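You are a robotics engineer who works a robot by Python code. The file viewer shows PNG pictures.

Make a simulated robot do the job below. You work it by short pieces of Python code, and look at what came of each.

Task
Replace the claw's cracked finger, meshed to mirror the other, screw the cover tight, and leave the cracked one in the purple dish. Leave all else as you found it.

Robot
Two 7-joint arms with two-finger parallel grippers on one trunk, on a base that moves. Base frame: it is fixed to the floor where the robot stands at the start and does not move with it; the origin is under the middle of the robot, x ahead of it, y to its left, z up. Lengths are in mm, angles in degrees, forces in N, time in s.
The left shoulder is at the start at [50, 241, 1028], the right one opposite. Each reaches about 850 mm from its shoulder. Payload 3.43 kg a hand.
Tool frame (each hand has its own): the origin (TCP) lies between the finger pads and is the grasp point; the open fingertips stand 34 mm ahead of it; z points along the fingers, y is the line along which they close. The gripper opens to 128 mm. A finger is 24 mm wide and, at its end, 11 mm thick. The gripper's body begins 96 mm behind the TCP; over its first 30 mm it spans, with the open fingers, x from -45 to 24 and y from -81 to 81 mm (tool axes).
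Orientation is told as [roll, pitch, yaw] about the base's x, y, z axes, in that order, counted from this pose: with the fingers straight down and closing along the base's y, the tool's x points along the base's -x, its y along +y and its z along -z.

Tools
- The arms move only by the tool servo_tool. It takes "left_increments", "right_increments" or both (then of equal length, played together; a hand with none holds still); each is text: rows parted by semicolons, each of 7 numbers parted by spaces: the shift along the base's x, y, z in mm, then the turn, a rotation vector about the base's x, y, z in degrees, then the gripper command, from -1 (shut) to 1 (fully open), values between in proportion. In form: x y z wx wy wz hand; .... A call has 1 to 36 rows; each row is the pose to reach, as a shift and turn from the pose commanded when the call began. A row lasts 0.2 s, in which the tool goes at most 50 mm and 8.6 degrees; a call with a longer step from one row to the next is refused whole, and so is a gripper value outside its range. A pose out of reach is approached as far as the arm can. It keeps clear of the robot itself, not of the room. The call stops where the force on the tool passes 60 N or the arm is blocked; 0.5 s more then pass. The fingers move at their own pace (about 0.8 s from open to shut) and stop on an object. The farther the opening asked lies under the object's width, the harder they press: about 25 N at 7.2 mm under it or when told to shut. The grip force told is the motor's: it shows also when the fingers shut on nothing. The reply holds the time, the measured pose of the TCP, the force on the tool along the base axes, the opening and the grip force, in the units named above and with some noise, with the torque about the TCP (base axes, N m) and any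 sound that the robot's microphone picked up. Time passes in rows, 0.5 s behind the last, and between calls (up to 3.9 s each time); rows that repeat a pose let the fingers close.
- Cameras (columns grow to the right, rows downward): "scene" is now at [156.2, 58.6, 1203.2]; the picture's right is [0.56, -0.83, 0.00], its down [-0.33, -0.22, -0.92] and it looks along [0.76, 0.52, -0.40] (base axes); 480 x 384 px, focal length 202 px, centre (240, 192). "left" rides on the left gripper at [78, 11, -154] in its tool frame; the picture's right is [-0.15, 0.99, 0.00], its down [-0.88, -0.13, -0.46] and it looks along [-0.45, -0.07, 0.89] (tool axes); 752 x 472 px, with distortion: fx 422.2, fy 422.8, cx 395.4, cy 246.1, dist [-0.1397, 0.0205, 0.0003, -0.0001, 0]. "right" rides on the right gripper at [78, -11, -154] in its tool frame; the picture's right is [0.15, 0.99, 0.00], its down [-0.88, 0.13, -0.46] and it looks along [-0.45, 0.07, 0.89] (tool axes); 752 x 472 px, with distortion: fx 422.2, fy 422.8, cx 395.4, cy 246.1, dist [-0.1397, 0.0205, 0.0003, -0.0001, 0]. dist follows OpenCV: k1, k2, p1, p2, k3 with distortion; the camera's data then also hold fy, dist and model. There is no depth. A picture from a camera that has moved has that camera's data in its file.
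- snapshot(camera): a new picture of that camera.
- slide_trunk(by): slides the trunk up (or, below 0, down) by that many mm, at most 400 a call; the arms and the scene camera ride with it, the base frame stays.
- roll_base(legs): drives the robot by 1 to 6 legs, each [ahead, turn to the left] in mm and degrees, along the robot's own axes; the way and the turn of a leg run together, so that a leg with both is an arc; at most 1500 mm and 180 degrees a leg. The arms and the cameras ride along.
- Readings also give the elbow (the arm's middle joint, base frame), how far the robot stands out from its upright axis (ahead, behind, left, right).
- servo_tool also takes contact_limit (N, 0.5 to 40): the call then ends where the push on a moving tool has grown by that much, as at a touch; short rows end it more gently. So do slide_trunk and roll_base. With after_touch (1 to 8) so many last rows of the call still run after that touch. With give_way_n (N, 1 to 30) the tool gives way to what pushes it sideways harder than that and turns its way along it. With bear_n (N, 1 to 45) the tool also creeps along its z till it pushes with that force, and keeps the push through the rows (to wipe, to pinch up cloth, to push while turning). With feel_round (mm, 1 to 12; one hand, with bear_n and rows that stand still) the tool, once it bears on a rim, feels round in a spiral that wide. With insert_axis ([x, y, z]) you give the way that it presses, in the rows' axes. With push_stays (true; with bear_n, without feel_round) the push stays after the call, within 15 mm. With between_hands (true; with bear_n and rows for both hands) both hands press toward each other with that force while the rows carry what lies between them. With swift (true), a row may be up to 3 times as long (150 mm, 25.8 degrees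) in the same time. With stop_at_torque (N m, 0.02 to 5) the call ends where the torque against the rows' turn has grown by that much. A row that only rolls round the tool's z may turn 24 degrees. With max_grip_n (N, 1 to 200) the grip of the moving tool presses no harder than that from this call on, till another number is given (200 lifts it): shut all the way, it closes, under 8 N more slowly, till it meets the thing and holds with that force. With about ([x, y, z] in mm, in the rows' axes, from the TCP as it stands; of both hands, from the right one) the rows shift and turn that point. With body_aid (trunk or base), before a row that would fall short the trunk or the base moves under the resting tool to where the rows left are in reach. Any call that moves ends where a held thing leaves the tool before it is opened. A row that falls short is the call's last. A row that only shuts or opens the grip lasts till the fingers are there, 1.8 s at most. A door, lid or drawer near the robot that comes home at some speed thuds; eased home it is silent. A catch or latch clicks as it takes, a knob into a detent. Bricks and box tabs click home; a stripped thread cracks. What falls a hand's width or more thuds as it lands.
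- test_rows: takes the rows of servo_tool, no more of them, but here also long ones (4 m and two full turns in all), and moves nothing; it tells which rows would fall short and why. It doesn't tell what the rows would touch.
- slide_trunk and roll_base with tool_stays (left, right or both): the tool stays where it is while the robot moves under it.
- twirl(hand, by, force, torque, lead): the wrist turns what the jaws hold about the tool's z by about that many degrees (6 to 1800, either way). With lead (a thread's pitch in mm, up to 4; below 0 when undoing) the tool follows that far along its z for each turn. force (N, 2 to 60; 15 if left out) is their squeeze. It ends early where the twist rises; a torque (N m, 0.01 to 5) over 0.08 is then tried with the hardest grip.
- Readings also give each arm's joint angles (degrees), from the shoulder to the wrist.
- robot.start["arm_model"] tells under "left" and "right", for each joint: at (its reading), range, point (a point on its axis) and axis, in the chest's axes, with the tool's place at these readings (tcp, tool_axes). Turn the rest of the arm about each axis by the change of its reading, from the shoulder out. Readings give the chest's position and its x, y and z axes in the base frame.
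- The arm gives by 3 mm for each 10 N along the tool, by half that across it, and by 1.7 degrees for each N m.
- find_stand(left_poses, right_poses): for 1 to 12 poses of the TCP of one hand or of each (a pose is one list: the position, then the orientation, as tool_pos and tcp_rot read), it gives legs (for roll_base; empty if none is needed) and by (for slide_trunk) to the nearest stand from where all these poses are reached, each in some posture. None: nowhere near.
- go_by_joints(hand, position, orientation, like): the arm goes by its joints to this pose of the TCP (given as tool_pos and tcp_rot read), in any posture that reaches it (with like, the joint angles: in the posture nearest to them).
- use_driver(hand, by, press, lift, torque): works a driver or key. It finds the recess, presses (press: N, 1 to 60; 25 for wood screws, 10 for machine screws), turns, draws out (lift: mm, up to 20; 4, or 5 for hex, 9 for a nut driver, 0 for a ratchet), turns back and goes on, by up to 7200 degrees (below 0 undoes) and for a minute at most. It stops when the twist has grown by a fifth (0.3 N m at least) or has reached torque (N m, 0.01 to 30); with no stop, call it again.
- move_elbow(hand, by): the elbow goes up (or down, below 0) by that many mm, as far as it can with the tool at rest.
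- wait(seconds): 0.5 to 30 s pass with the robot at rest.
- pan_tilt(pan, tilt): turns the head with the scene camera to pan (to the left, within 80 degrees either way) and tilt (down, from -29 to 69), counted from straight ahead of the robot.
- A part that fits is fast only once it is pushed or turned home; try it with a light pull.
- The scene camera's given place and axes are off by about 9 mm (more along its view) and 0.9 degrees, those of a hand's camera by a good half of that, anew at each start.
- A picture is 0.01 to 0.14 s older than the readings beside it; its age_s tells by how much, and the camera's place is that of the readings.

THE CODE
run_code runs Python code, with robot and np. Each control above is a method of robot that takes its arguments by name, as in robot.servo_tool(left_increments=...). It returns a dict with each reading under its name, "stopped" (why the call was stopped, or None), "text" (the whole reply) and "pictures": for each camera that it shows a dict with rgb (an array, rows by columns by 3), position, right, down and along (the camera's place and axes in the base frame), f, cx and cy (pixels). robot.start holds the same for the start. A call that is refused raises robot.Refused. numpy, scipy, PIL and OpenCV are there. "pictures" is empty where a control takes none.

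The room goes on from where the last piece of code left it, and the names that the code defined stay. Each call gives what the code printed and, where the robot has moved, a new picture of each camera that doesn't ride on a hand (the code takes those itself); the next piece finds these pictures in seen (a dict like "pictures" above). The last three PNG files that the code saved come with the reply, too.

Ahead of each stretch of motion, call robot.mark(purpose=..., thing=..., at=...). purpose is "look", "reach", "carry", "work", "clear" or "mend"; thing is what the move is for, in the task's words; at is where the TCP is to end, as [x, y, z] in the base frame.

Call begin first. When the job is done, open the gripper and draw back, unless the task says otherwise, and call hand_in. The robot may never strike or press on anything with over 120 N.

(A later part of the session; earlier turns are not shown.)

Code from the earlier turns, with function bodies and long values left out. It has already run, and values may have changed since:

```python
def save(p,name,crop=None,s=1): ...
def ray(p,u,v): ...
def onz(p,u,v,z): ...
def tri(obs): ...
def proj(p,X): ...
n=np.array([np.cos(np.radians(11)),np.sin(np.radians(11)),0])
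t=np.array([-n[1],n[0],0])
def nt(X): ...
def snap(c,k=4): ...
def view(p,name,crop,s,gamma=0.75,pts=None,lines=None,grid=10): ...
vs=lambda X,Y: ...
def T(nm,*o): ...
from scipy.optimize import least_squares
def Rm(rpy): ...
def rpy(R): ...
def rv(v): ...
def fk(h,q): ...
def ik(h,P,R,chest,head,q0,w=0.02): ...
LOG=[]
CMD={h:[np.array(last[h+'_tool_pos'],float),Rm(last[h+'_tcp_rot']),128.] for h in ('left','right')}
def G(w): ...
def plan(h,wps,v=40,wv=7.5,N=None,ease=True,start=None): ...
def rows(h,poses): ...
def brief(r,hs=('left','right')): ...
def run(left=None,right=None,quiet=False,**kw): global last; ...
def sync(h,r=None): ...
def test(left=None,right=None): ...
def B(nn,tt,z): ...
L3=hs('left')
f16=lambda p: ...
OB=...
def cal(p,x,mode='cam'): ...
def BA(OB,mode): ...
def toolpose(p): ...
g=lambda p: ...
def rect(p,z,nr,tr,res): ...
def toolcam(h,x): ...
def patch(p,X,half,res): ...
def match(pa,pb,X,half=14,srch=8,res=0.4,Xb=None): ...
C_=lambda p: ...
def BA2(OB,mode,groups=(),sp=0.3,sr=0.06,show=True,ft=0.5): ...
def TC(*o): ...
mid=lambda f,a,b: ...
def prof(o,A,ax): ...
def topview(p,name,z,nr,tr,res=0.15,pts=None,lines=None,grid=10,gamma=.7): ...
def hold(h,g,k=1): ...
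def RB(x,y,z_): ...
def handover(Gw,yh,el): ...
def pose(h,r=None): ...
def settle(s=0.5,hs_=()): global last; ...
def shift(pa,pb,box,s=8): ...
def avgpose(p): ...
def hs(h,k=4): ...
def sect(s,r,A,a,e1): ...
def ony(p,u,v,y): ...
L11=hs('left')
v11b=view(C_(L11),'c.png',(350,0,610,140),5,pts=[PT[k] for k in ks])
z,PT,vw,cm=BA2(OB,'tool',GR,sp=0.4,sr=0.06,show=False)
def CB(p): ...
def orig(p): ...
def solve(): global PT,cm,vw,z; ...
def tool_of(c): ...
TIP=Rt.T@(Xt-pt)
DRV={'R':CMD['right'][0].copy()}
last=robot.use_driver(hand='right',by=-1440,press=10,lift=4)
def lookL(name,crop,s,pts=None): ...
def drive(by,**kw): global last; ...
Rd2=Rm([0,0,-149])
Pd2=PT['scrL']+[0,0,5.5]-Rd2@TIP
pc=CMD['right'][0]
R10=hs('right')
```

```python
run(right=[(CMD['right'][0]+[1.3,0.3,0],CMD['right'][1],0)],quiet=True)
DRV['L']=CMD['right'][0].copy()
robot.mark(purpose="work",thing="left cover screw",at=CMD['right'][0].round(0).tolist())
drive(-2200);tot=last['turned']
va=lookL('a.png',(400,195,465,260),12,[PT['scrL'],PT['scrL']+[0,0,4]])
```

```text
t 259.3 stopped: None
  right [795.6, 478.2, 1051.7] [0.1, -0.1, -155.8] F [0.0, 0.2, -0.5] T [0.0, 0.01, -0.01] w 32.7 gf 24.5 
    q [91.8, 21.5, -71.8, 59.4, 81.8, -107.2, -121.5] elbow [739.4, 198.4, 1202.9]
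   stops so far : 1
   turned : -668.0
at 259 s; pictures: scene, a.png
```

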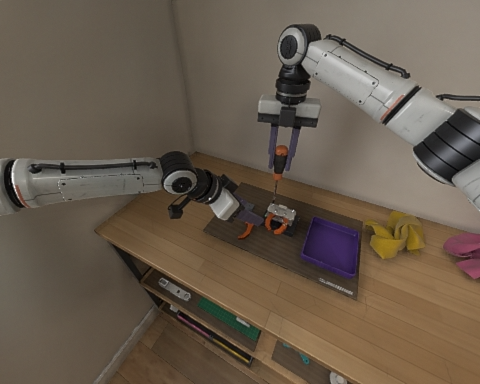

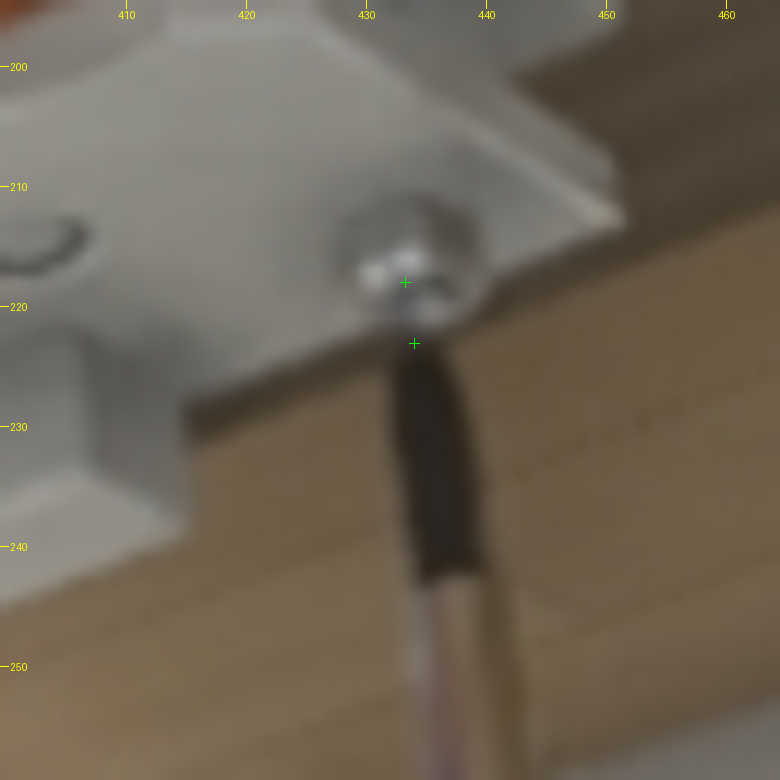

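```python
drive(-2250-tot);tot+=last['turned'];print(tot)
va=lookL('a.png',(400,195,465,260),10,[PT['scrL'],PT['scrL']+[0,0,4]])
if not last['stopped'] and tot>-2200:
    drive(-2250-tot);tot+=last['turned'];print(tot)
    va=lookL('b.png',(345,195,460,275),9,[PT['scrL'],PT['scrL']+[0,0,4],PT['scrR']+[0,0,4]])
```

```text
t 308.8 stopped: None
  right [795.0, 479.8, 1051.9] [0.2, -0.4, -175.8] F [-0.6, -0.2, -1.7] T [-0.03, 0.02, 0.02] w 32.7 gf 24.9 
    q [92.4, 21.3, -72.6, 58.7, 82.6, -107.1, -101.7] elbow [740.5, 196.9, 1202.6]
   stops so far : 1
   turned : -912.0
-1580.0
t 345.8 stopped: it comes no further out
  right [796.5, 478.6, 1049.6] [0.0, -0.2, 106.7] F [0.2, -0.5, -0.3] T [0.03, -0.01, -0.02] w 32.7 gf 24.6 
    q [91.7, 21.8, -71.6, 59.8, 81.8, -106.8, -23.8] elbow [740.0, 196.2, 1200.2]
   stops so far : 1
   turned : -668.0
-2248.0
at 346 s; pictures: scene, a.png, b.png
```

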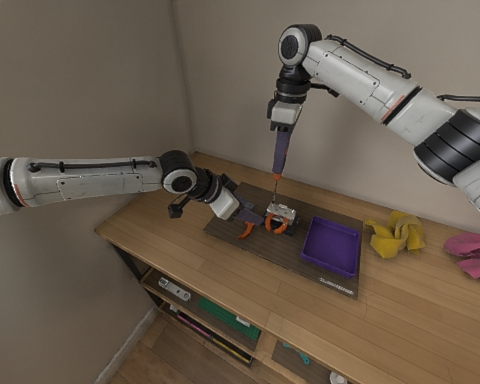

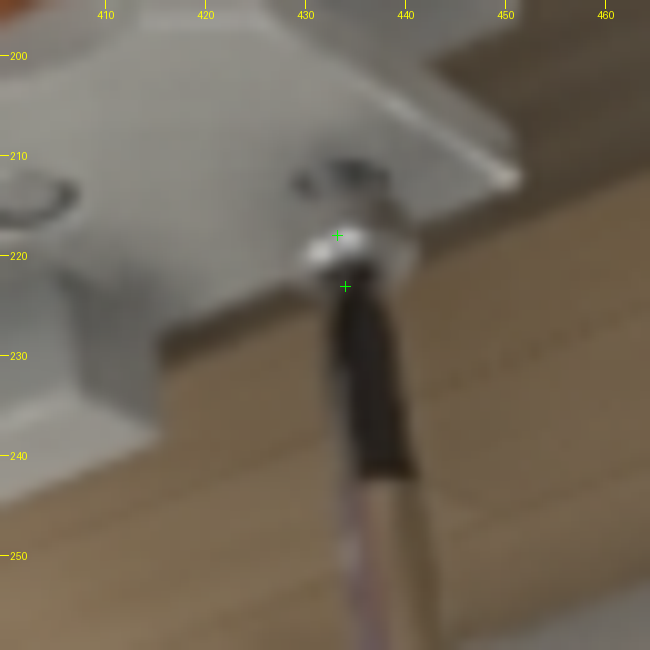

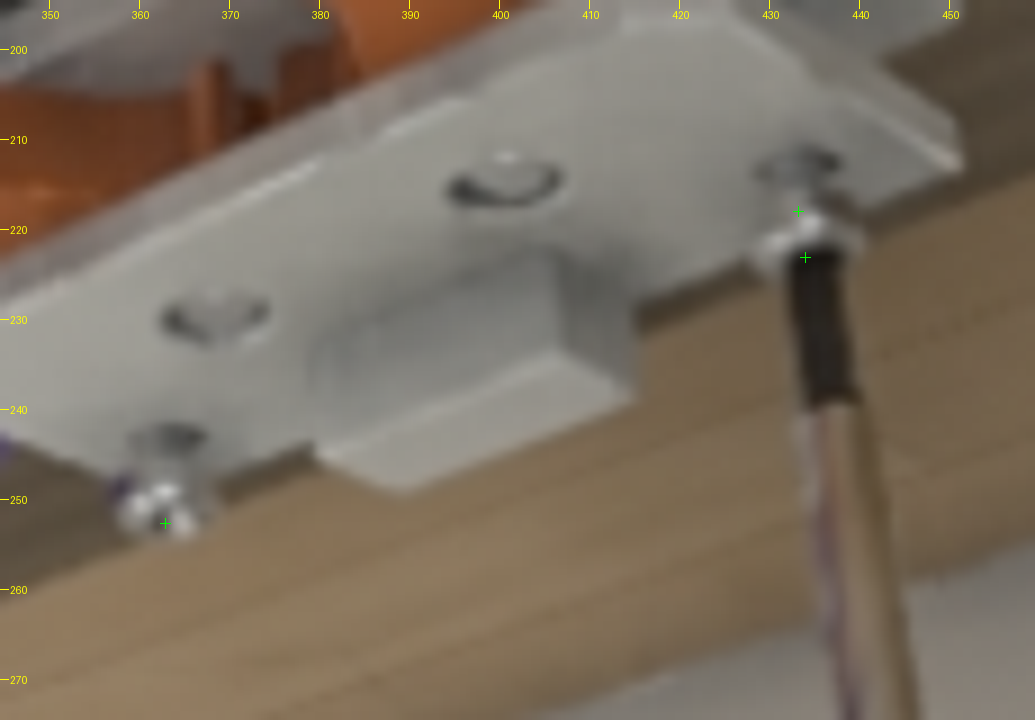

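```python
pc=CMD['right'][0].copy()
robot.mark(purpose="clear",thing="screwdriver, from the left cover screw",at=(pc+[0,0,45]).round(0).tolist())
run(right=[(pc+[0,0,dz],CMD['right'][1],0) for dz in (2,5,10,20,35,45)])
va=lookL('b.png',(345,195,470,310),8,[PT['scrL']+[0,0,4],PT['scrR']+[0,0,4]])
R11=hs('right');vb=view(C_(R11),'a.png',(360,20,520,170),7,pts=[PT['pinL'],PT['pinR'],PT['scrL']+[0,0,4],PT['scrR']+[0,0,4]])
```

```text
t 347.4 stopped: None
  right [795.3, 480.4, 1095.0] [-0.1, -0.2, 106.7] F [-0.1, 0.1, -1.2] T [0.01, -0.02, 0.01] w 32.7 gf 24.8 
    q [99.2, 20.5, -76.8, 55.5, 88.0, -108.1, -25.1] elbow [731.0, 198.6, 1238.4]
   right joints allow a turn about the tool's z of : [190.0, -140.0]
   stops so far : 1
at 347 s; pictures: scene, b.png, a.png
```

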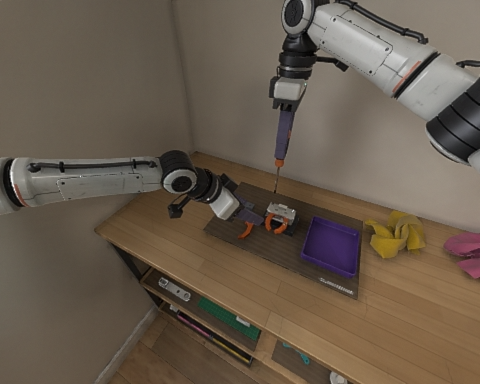

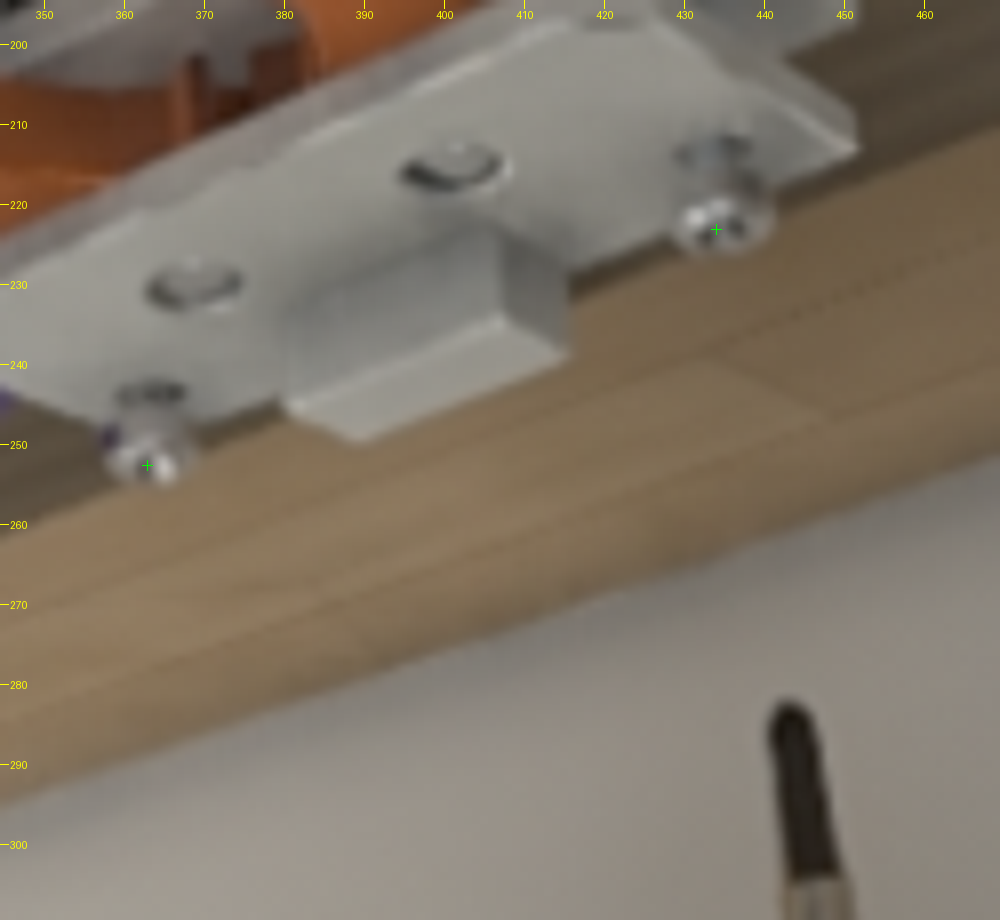

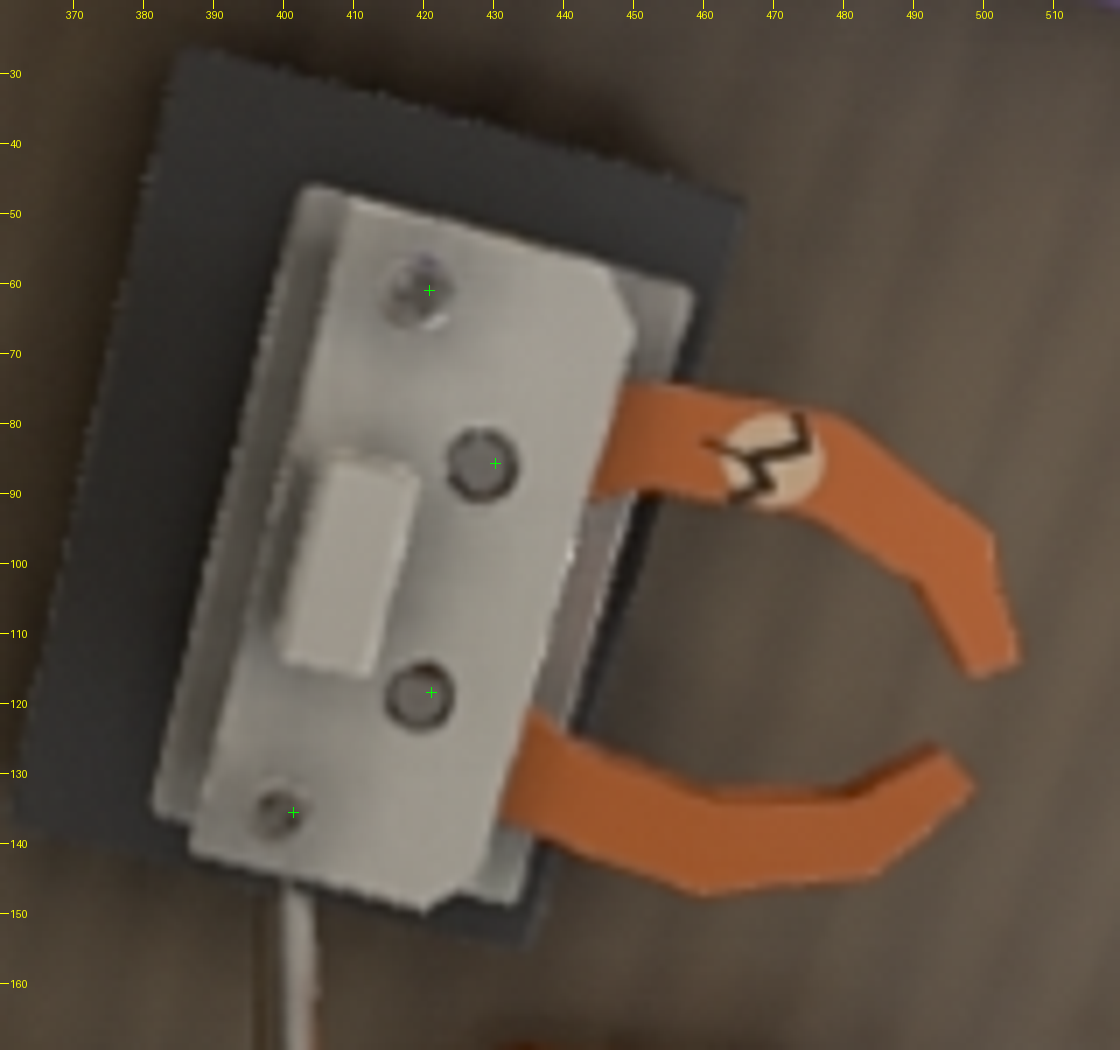

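```python
RIB=(PT['ribBL']+PT['ribFR'])/2;print(nt(RIB),nt((PT['scrL']+PT['scrR'])/2))
robot.mark(purpose="reach",thing="claw's cover",at=[float(RIB[0].round()),float(RIB[1].round()),905])
last=robot.roll_base(legs=[[0,-34]],tool_stays='left');LOG.append(last);brief(last);print(last['chest position'],last['robot x, y, heading'])
sync('left');sync('right')
```

```text
[871.69 285.4  879.15] [871.89 285.49 872.69]
t 353.0 stopped: None
  left [678.5, 500.5, 936.2] [0.1, -40.2, -20.5] F [-0.1, 0.0, 0.3] T [0.01, 0.0, 0.01] w 69.0 gf 0.1 
    q [93.4, 72.7, -108.3, 126.4, 59.9, -41.5, 34.2] elbow [307.9, 734.1, 1185.2]
  right [869.0, 126.2, 1094.4] [0.2, -0.3, 72.6] F [0.2, 0.4, -1.5] T [0.04, 0.01, 0.02] w 32.7 gf 24.9 
    q [98.8, 20.3, -76.0, 55.1, 87.4, -108.5, -25.5] elbow [662.7, -71.3, 1236.4]
   stops so far : 1
[258.6, 184.0, 1184.1] [255.5, 185.0, 11.8]
at 353 s; pictures: scene
```

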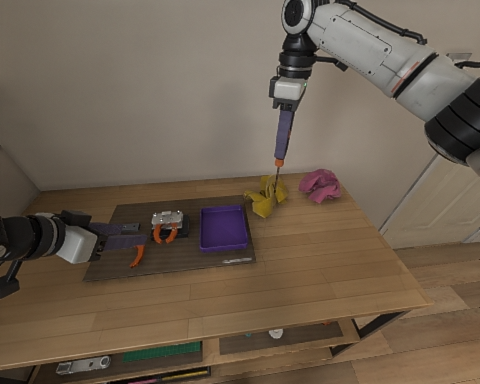

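```python
Rc_=Rm([0,0,-79]);Pc_=np.r_[RIB[:2],904.5]
run(plan('left',[(Pc_+B(-25,12,48),rv([0,0,8])@Rc_,34),(Pc_+[0,0,24],Rc_,26)],v=30))
L13=hs('left',6);v13=view(C_(L13),'a.png',(190,50,520,330),4,pts=[PT['pinL'],PT['pinR'],PT['scrL']+[0,0,4],PT['scrR']+[0,0,4],PT['ribBL'],PT['ribFR'],PT['crack']],grid=20)
save(L13,'l.png',s=1.6)
```

```text
t 356.0 stopped: None
  left [800.4, 447.2, 927.6] [0.1, -0.1, -79.0] F [-0.4, -0.8, 0.2] T [0.01, 0.02, 0.01] w 25.7 gf 0.0 
    q [95.9, 19.5, -105.6, 62.1, 101.4, -80.6, -49.8] elbow [529.8, 574.6, 1210.0]
   left joints allow a turn about the tool's z of : [120.0, -230.0]
   stops so far : 1
at 356 s; pictures: scene, a.png, l.png
```

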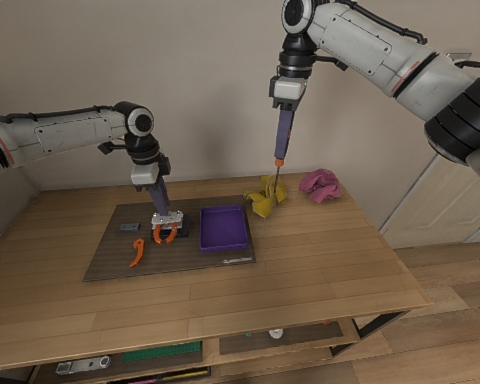

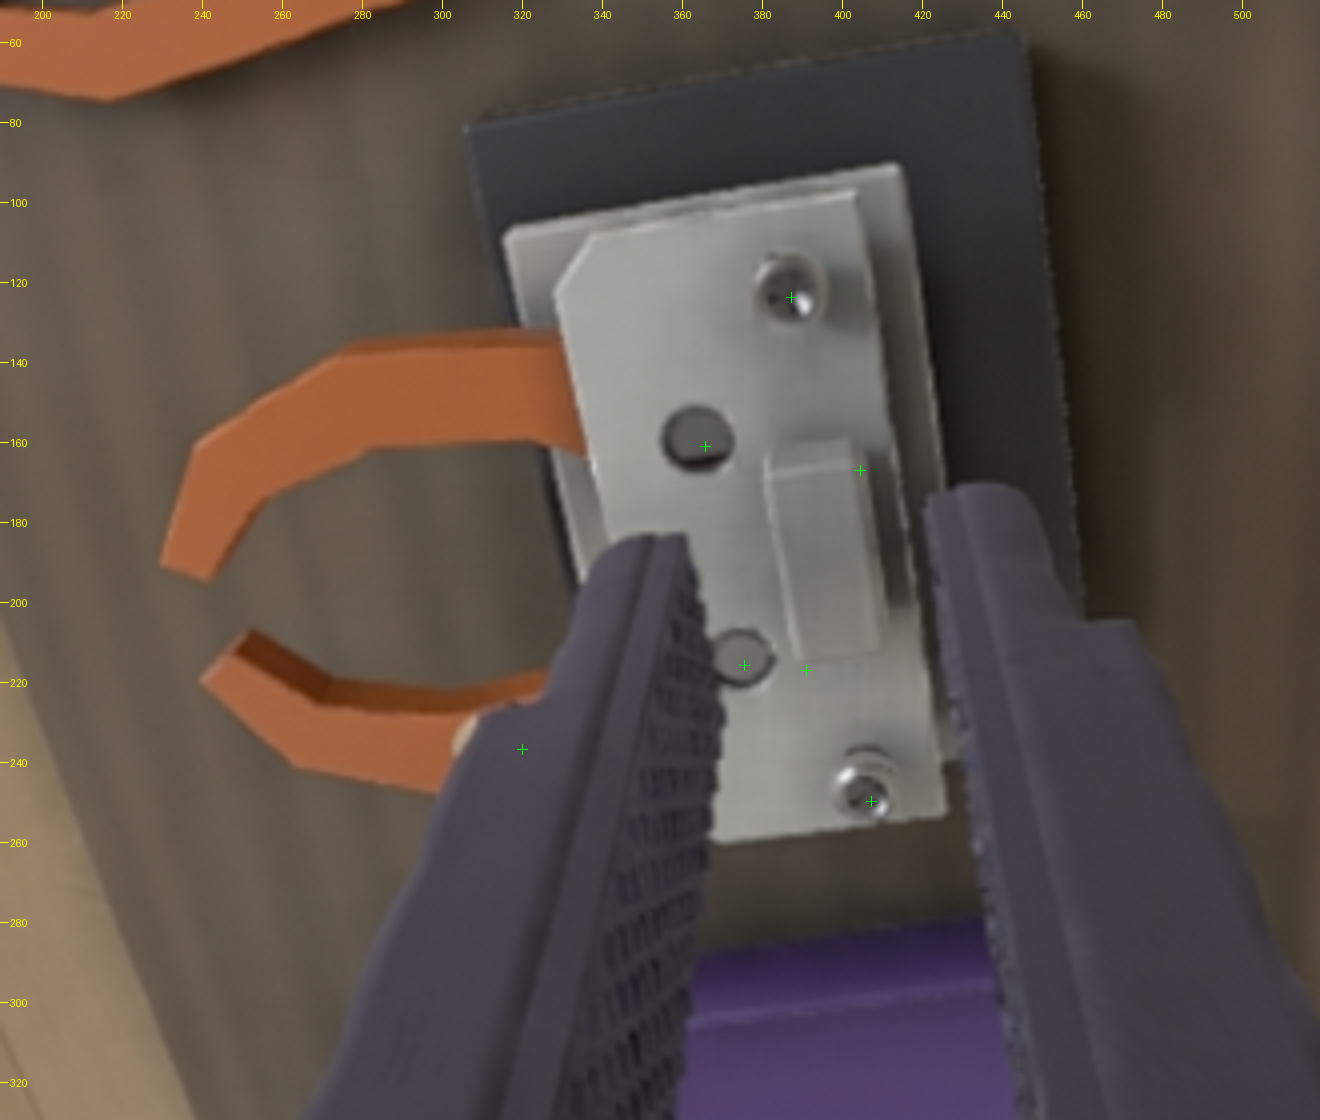

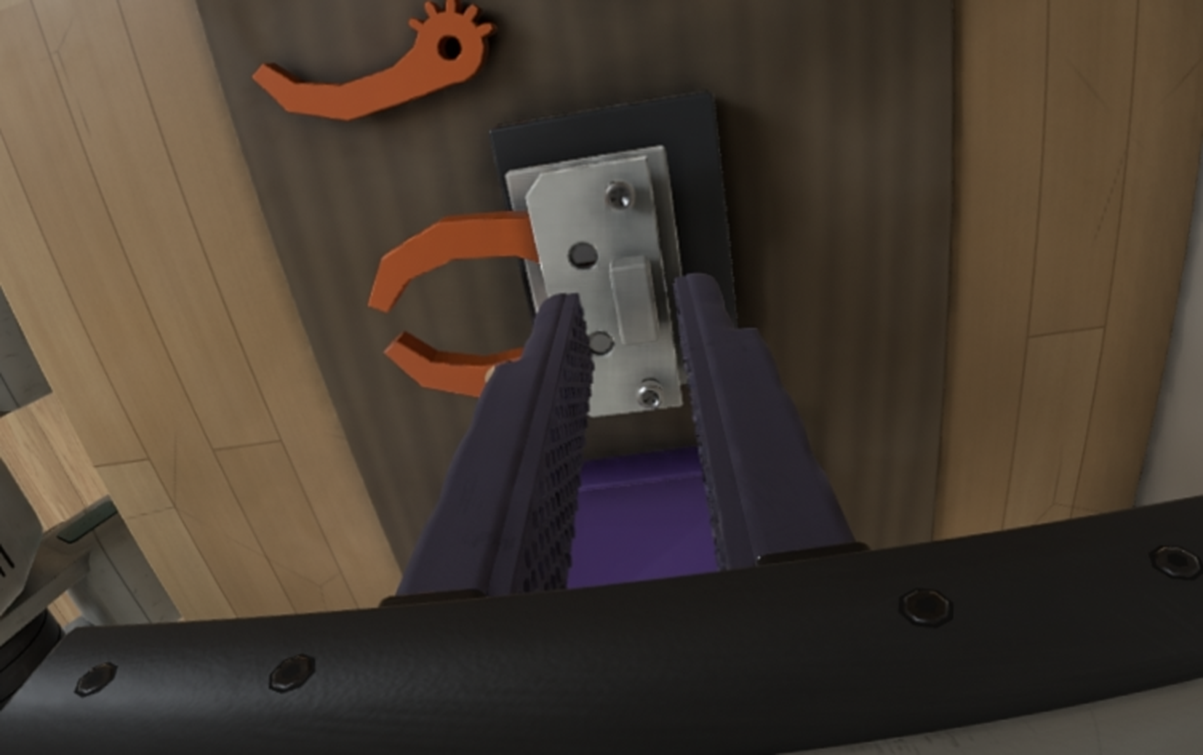

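```python
def moved(p,d):
    q=C_(p);Rr=rv(d[3:]);q['position']=p['tp']+Rr@(q['position']-p['tp'])+d[:3]
    for a_ in('right','down','along'):q[a_]=Rr@q[a_]
    return q
def locate(p,obs,show=True):
    Xs=np.array([o[0] for o in obs]);uv=np.array([o[1:3] for o in obs],float)
    s=least_squares(lambda d:np.r_[(proj(moved(p,d),Xs)-uv).ravel()/0.3,d[:3]/0.7,d[3:]/0.08],np.zeros(6),loss='soft_l1',f_scale=2)
    c=moved(p,s.x);P_,R__=tool_of(c);c['P'],c['R']=P_,R__
    if show:print('locate: d',s.x,'rms px %.2f'%(np.sqrt(np.mean(s.fun[:-6]**2))*.3),'tool nt',nt(P_),rpy(R__),'minus cmd',nt(P_-p['cmd'][0]))
    return c
def blob(c,X,r,dark=True):
    """centre of a round dark hole near X, on X's plane"""
    cc=nt(np.array(X));im,_,XX=rect(c,cc[2],(cc[0]-r-4,cc[0]+r+4),(cc[1]-r-4,cc[1]+r+4),0.1);a=im.max(2)
    from scipy.ndimage import map_coordinates,gaussian_filter1d
    cy,cx=(np.array(a.shape)-1)/2
    for it in range(4):
        th=np.linspace(0,2*np.pi,72,endpoint=False);w=(2.2 if it<2 else 1.0);rr=np.arange(max(r-w,.3),r+w,0.05)*10
        pr=map_coordinates(a,[cy+np.outer(np.sin(th),rr),cx+np.outer(np.cos(th),rr)],order=1,mode='nearest')
        gr=gaussian_filter1d(pr,3,axis=1,order=1)*(1 if dark else -1);re=rr[gr.argmax(1)]
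        px,py=cx+re*np.cos(th),cy+re*np.sin(th)
        s=least_squares(lambda q:np.hypot(px-q[0],py-q[1])-q[2],[cx,cy,r*10],loss='cauchy',f_scale=1.5);cx,cy,r=s.x[0],s.x[1],s.x[2]/10
    return XX[0,0]-cx*.1*t-cy*.1*n,r
def obs_blob(p,X,r):
    Y,rr=blob(C_(p),X,r);return (X,*proj(C_(p),Y)[0],rr)
def obs_wood(p,keys):
    out=[]
    for k in keys:
        p0,u,v=OB[k][0];X_=onz(CB(p0),u,v,PT[k][2]);Y,sc=match(CB(p0),C_(p),X_)
        if sc>.75:out.append((PT[k],*proj(C_(p),Y)[0],sc))
    return out
o=[obs_blob(L13,PT['pinL'],4.3),obs_blob(L13,PT['pinR'],4.3),obs_blob(L13,PT['spare'],4.2)]+obs_wood(L13,['w1','w2','w3','w4'])
print([np.round(x[1:],2) for x in o])
c13=locate(L13,o[2:]);c13=locate(L13,o)
topview(c13,'a.png',862.8,(765,895),(235,340),0.12)
topview(c13,'b.png',816.9,(715,845),(335,400),0.12)
topview(CB(L3),'c.png',862.8,(765,895),(235,340),0.12)
```

```text
[array([363.9 , 159.5 ,   4.46]), array([374.46, 214.14,   4.4 ]), array([280.29,  29.49,   4.19]), array([170.83, 274.79,   0.97]), array([128.43, 280.74,   0.95]), array([195.3 , 365.47,   0.93])]
locate: d [ 0.89 -0.03  0.33 -0.04  0.01 -0.05] rms px 0.08 tool nt [871.2  285.85 927.54] [  0.06  -0.06 -79.  ] minus cmd [-0.49  0.45 -0.96]
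locate: d [ 0.82 -0.55  0.88  0.07 -0.07 -0.12] rms px 0.22 tool nt [871.02 285.36 928.09] [  0.16   0.03 -79.07] minus cmd [-0.66 -0.04 -0.41]
at 356 s; pictures: a.png, b.png, c.png
```

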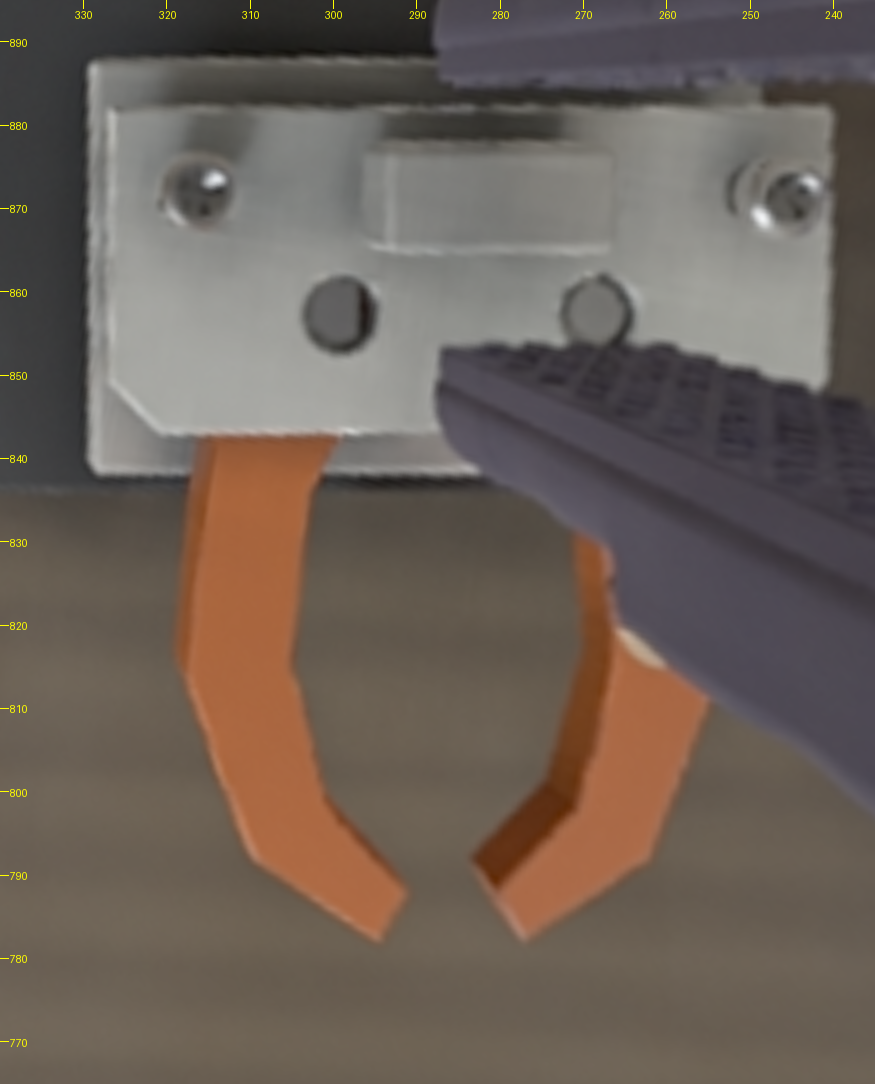

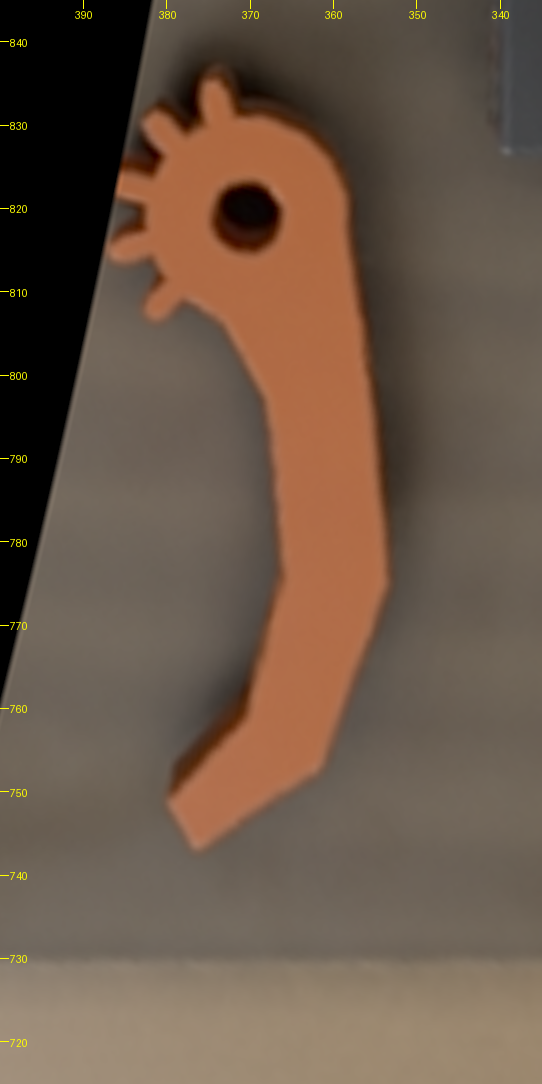

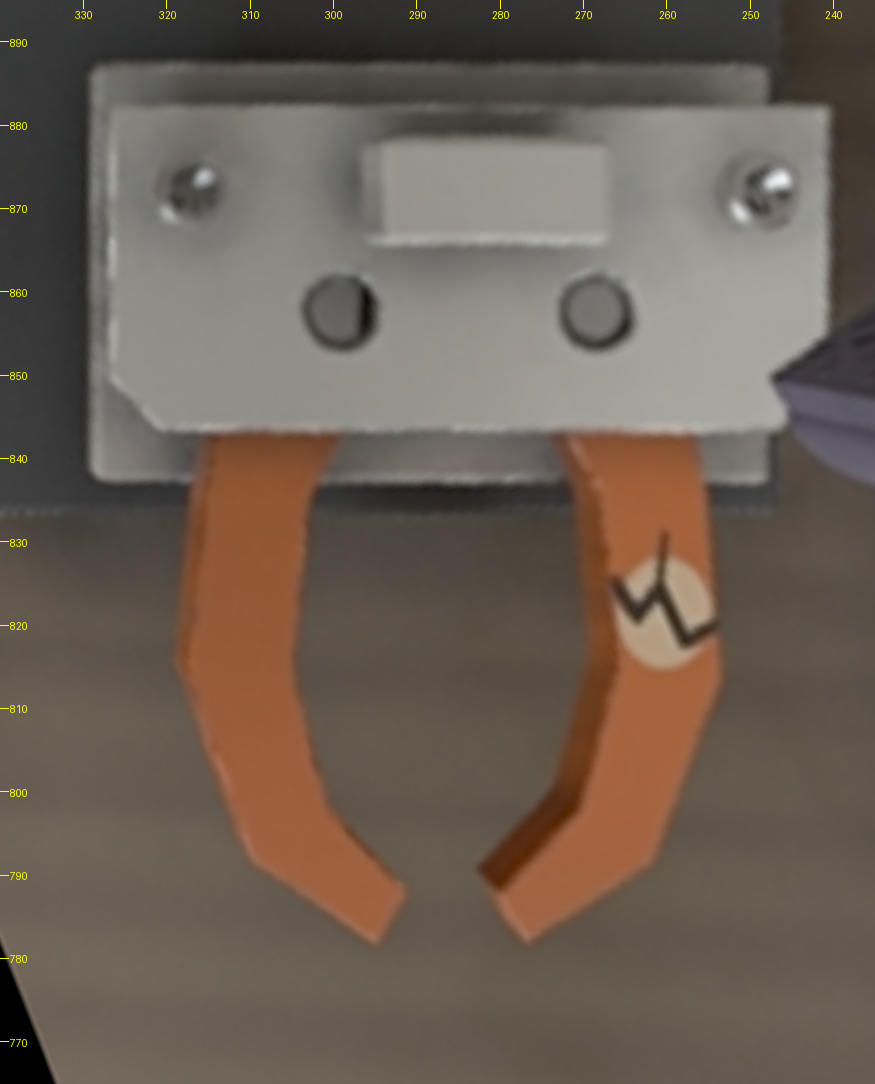

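```python
c13=locate(L13,o[2:],show=False)
Pc2=CMD['left'][0]+B(0.3,0,-23.2)
run(plan('left',[(Pc2,None,20)],v=8),quiet=True)
run(hold('left',0),max_grip_n=20)
L14=hs('left',6);save(L14,'l.png',s=1.6)
o=[obs_blob(L14,PT['spare'],4.2)]+obs_wood(L14,['w1','w2','w3','w4']);print(len(o))
c14=locate(L14,o);COV={'cmd':CMD['left'][0].copy(),'P':c14['P'],'R':c14['R']}
view(c14,'a.png',(300,90,470,310),5,pts=[PT['pinL'],PT['pinR'],PT['scrL']+[0,0,4],PT['scrR']+[0,0,4]],grid=20)
```

```text
t 358.3 stopped: None
  left [801.5, 445.6, 903.7] [0.0, -0.1, -79.0] F [-0.5, -0.3, 0.9] T [0.0, 0.01, 0.0] w 11.5 gf 16.5 
    q [93.3, 19.0, -105.8, 61.2, 100.0, -78.7, -50.0] elbow [532.4, 573.2, 1198.0]
   left_mean force : [0.1, 0.01, 0.11]
   right_mean force : [-0.09, -0.25, -0.63]
   left joints allow a turn about the tool's z of : [120.0, -230.0]
   stops so far : 1
3
locate: d [ 0.4   0.35  0.13 -0.    0.   -0.01] rms px 0.04 tool nt [871.85 284.71 903.95] [ -0.04  -0.06 -78.98] minus cmd [-0.13 -0.69 -1.35]
at 358 s; pictures: scene, l.png, a.png
```

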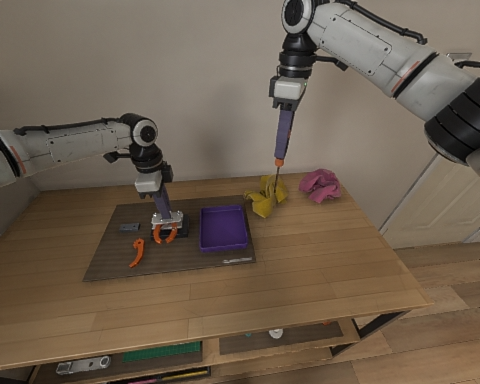

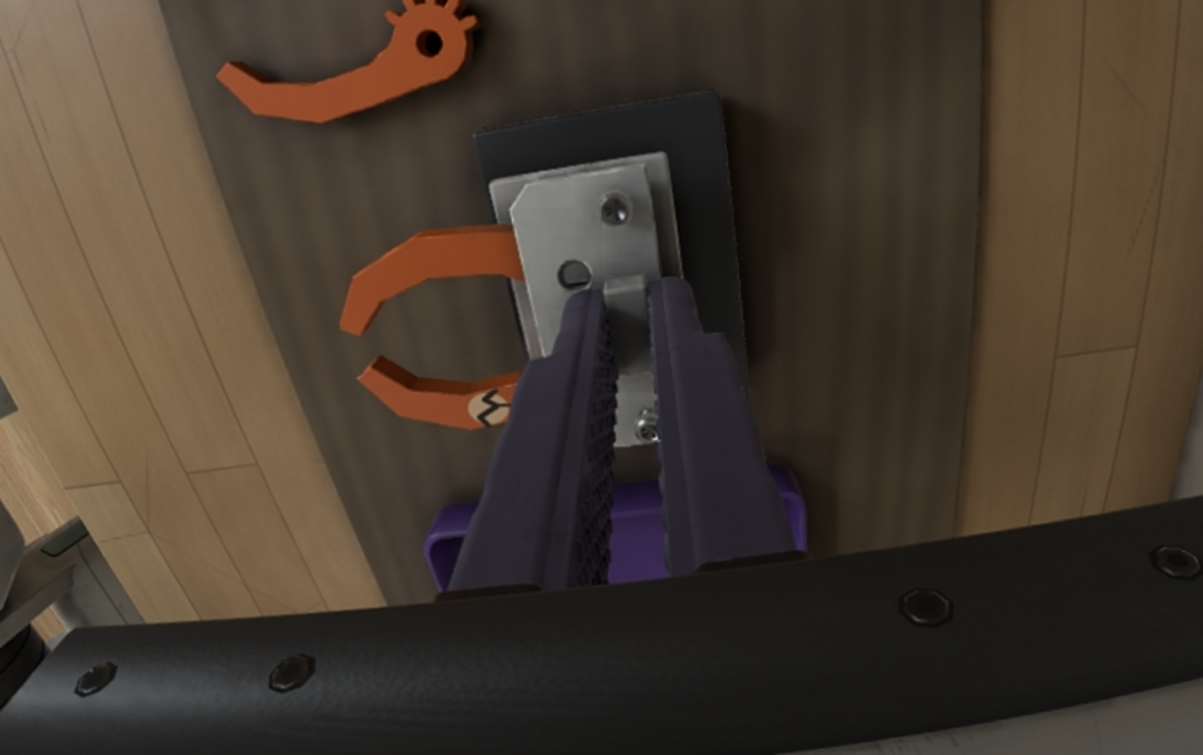

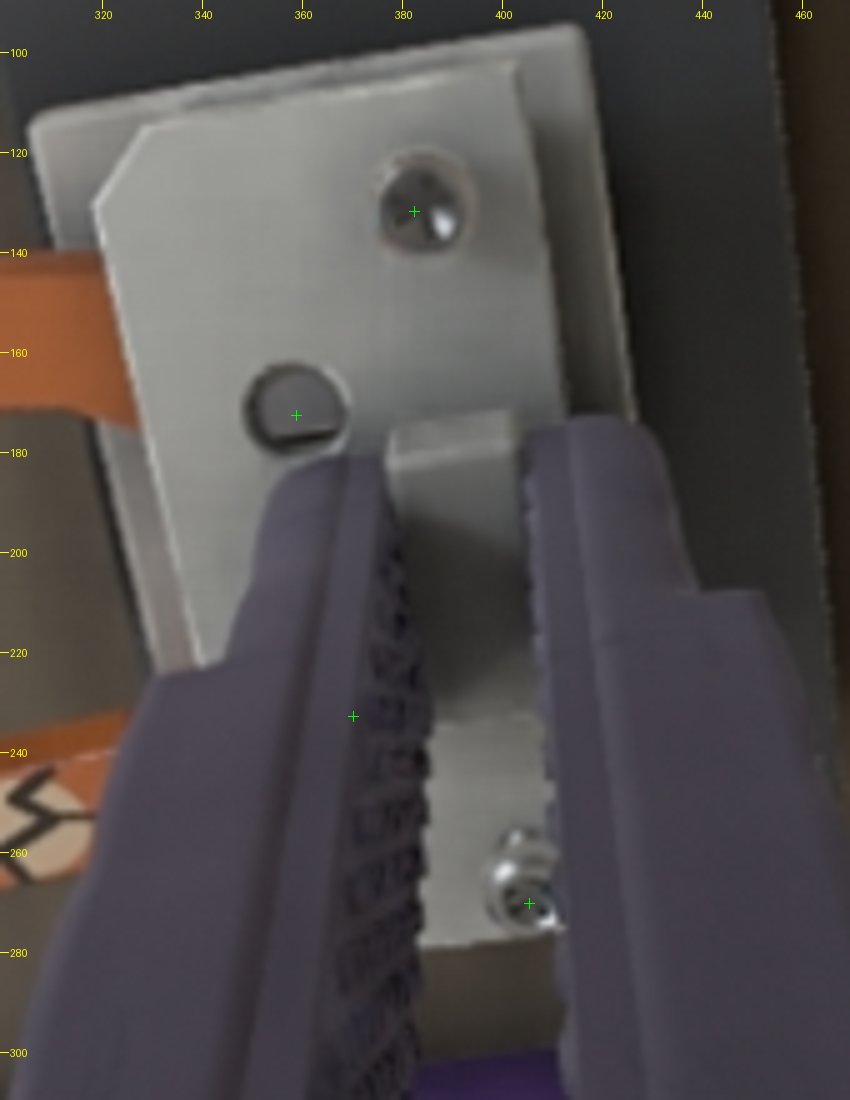

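```python
BLK=(PT['b1']+PT['b2'])/2
robot.mark(purpose="carry",thing="cover with its screws, to the grey rest block",at=[float(BLK[0].round()),float(BLK[1].round()),858])
pc=CMD['left'][0].copy()
run([(pc+[0,0,dz],Rc_,0) for dz in (1.5,3,4.5,6,8,11,15,20,25)],contact_limit=4)
L15=hs('left',6);view(C_(L15),'a.png',(210,50,470,310),4,grid=20)
S2=snap('scene',6);save(S2,'s.png',(115,180,205,260),10)
```

```text
t 360.5 stopped: None
  left [802.5, 447.4, 928.4] [0.0, -0.2, -79.0] F [-0.3, 0.0, -0.1] T [0.02, 0.01, -0.01] w 11.5 gf 16.4 
    q [96.6, 19.2, -106.7, 61.7, 102.6, -80.3, -50.1] elbow [532.9, 573.5, 1211.9]
   left joints allow a turn about the tool's z of : [120.0, -230.0]
   stops so far : 1
at 361 s; pictures: scene, a.png, s.png
```

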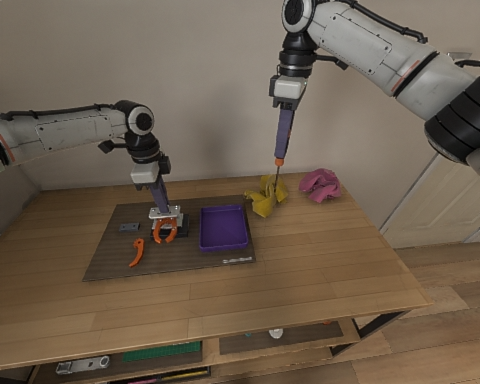

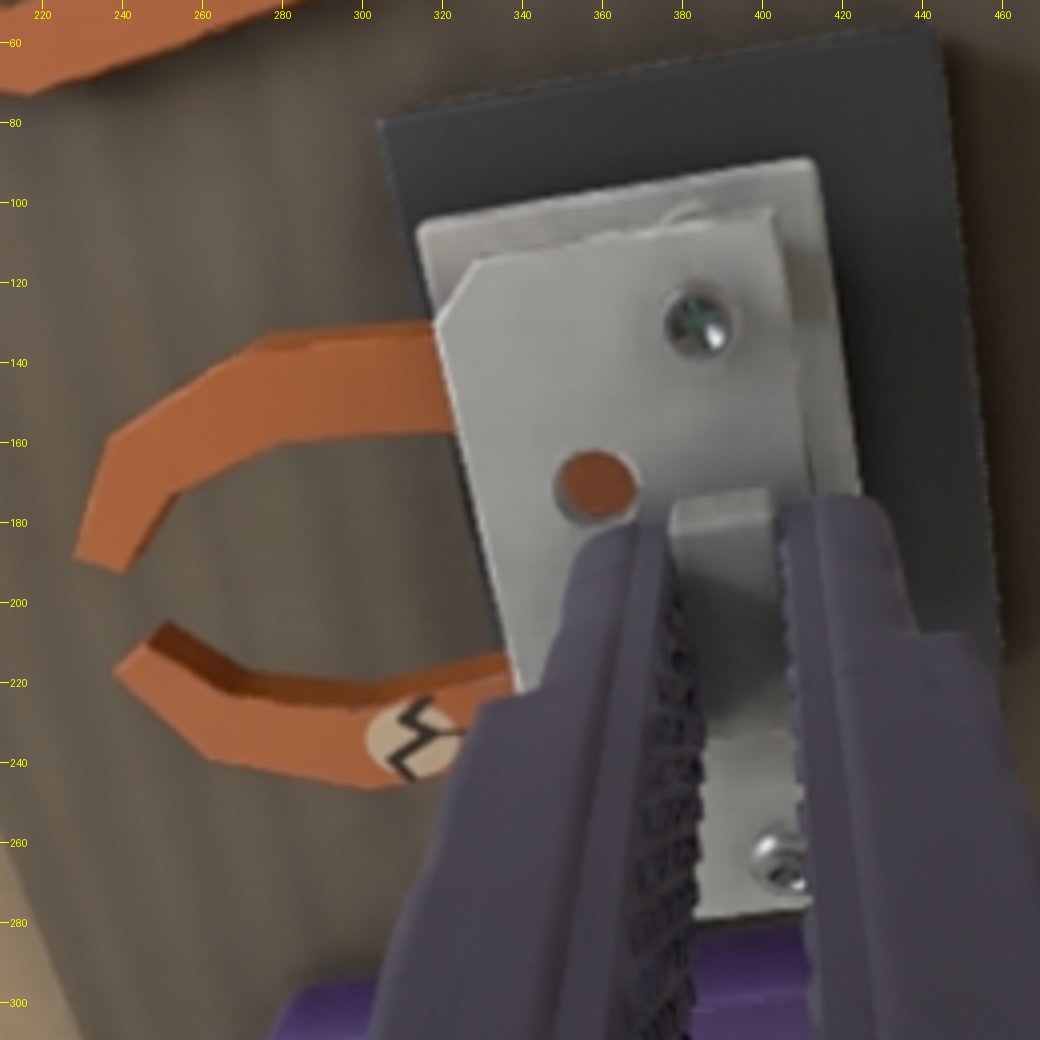

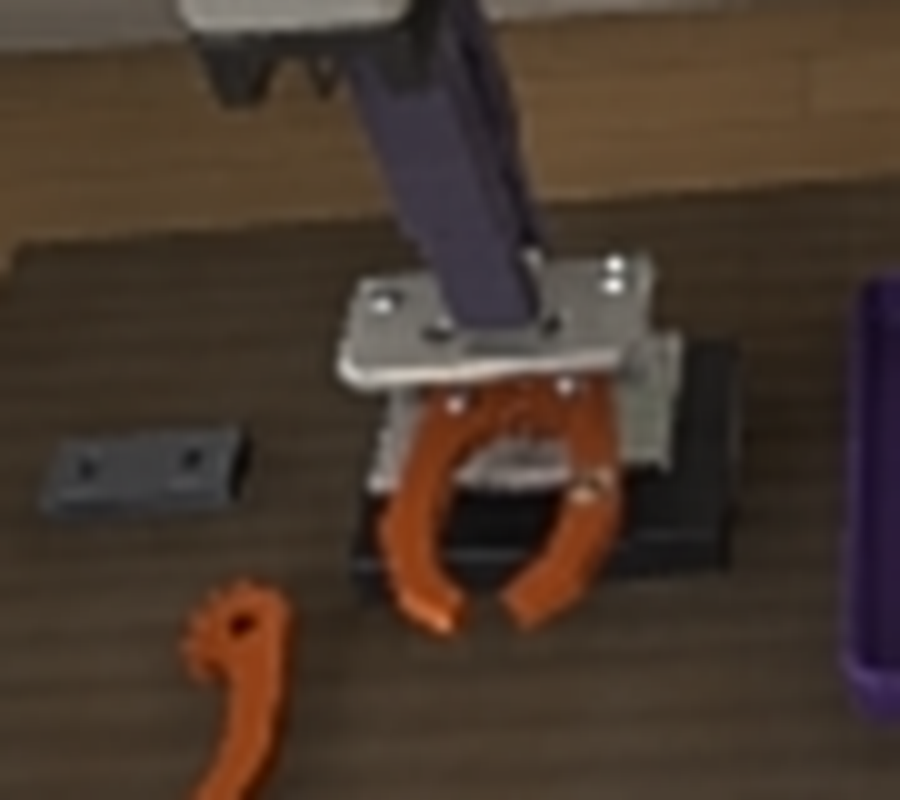

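```python
cs=np.array([nt(onz(CB(L11),*v11b(*q)[1:],819.0)) for q in[(783,560),(854,645),(1231,464),(1183,364)]]);print(cs)
assert cs[:,1].max()-cs[:,1].min()<57
Pb=COV['cmd']+B(cs[:,0].mean()+7-871.6,cs[:,1].mean()-285.6,-45.8)
pc=CMD['left'][0].copy()
run(plan('left',[(pc+B(9,70,0),None,0),(Pb+B(0,-6,40),None,0),(Pb+[0,0,8],None,0)],v=22))
L16=hs('left');view(C_(L16),'a.png',(210,50,470,380),3,grid=20)
```

```text
[[870.83 387.82 819.  ]
 [895.39 387.91 819.  ]
 [894.86 443.77 819.  ]
 [871.43 443.64 819.  ]]
t 363.0 stopped: None
  left [793.3, 577.4, 865.8] [0.0, -0.1, -79.0] F [-0.1, 0.9, 0.0] T [-0.02, -0.01, -0.02] w 11.4 gf 16.6 
    q [88.9, 29.2, -106.5, 53.9, 99.5, -75.7, -67.1] elbow [504.6, 622.9, 1170.0]
   left joints allow a turn about the tool's z of : [100.0, -240.0]
   stops so far : 1
at 363 s; pictures: scene, a.png
```

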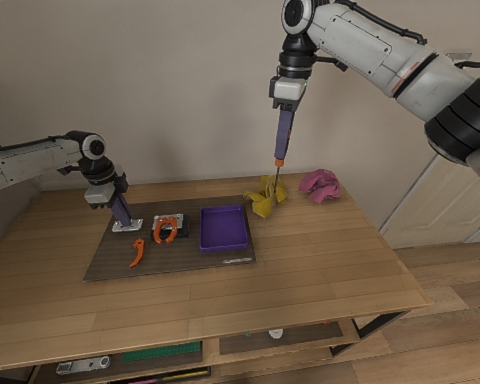

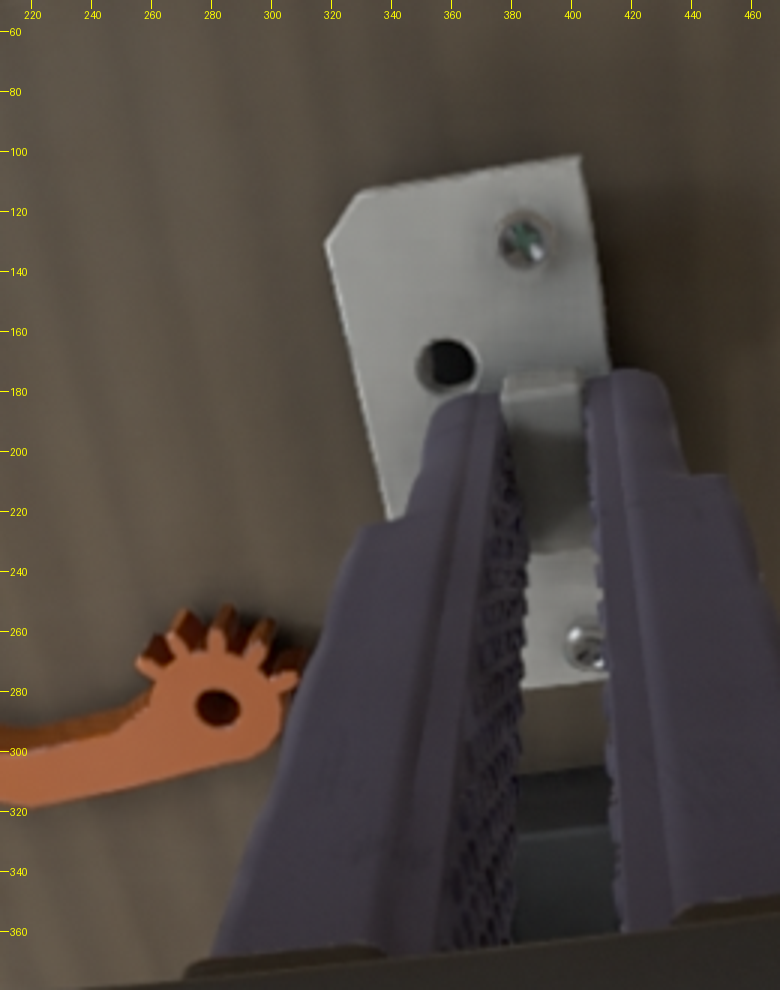

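```python
c16=locate(L16,[obs_blob(L16,PT['spare'],4.2)]+obs_wood(L16,['w1','w2','w4','w6','m3']))
dt=np.clip(415.8-0.9-nt(c16['P'])[1],-1,1);print(dt)
pc=CMD['left'][0]+B(0,dt*.7,0)
run([(pc-[0,0,dz],Rc_,0) for dz in (2.5,4.5,6,6.8,7.4,8,8.5,9)],contact_limit=2.5)
print(last['left_mean force'] if 'left_mean force' in last else '')
L17=hs('left');view(C_(L17),'a.png',(210,50,470,380),3,grid=20)
```

```text
locate: d [ 0.21 -0.03 -0.04  0.   -0.    0.  ] rms px 0.02 tool nt [889.1  415.05 865.89] [ -0.04  -0.07 -78.96] minus cmd [-1.41 -0.53 -1.61]
-0.15210906679379832
t 365.0 stopped: stopped in row 8 (left hand): the force on the tool changed by as much as was asked; the commanded pose now lies on the row's line, as far along as the tool got
  left [795.1, 577.5, 859.3] [0.0, -0.1, -79.0] F [0.4, 0.1, 0.1] T [0.0, 0.02, 0.01] w 11.4 gf 16.7 
    q [88.1, 28.9, -106.4, 53.2, 99.3, -75.2, -67.4] elbow [504.9, 614.2, 1168.4]
   left joints allow a turn about the tool's z of : [100.0, -240.0]
   stops so far : 1
   stopped in row 8 (left hand) : the force on the tool changed by as much as was asked; the commanded pose now lies on the row's line, as far along as the tool got
at 365 s; pictures: scene, a.png
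```

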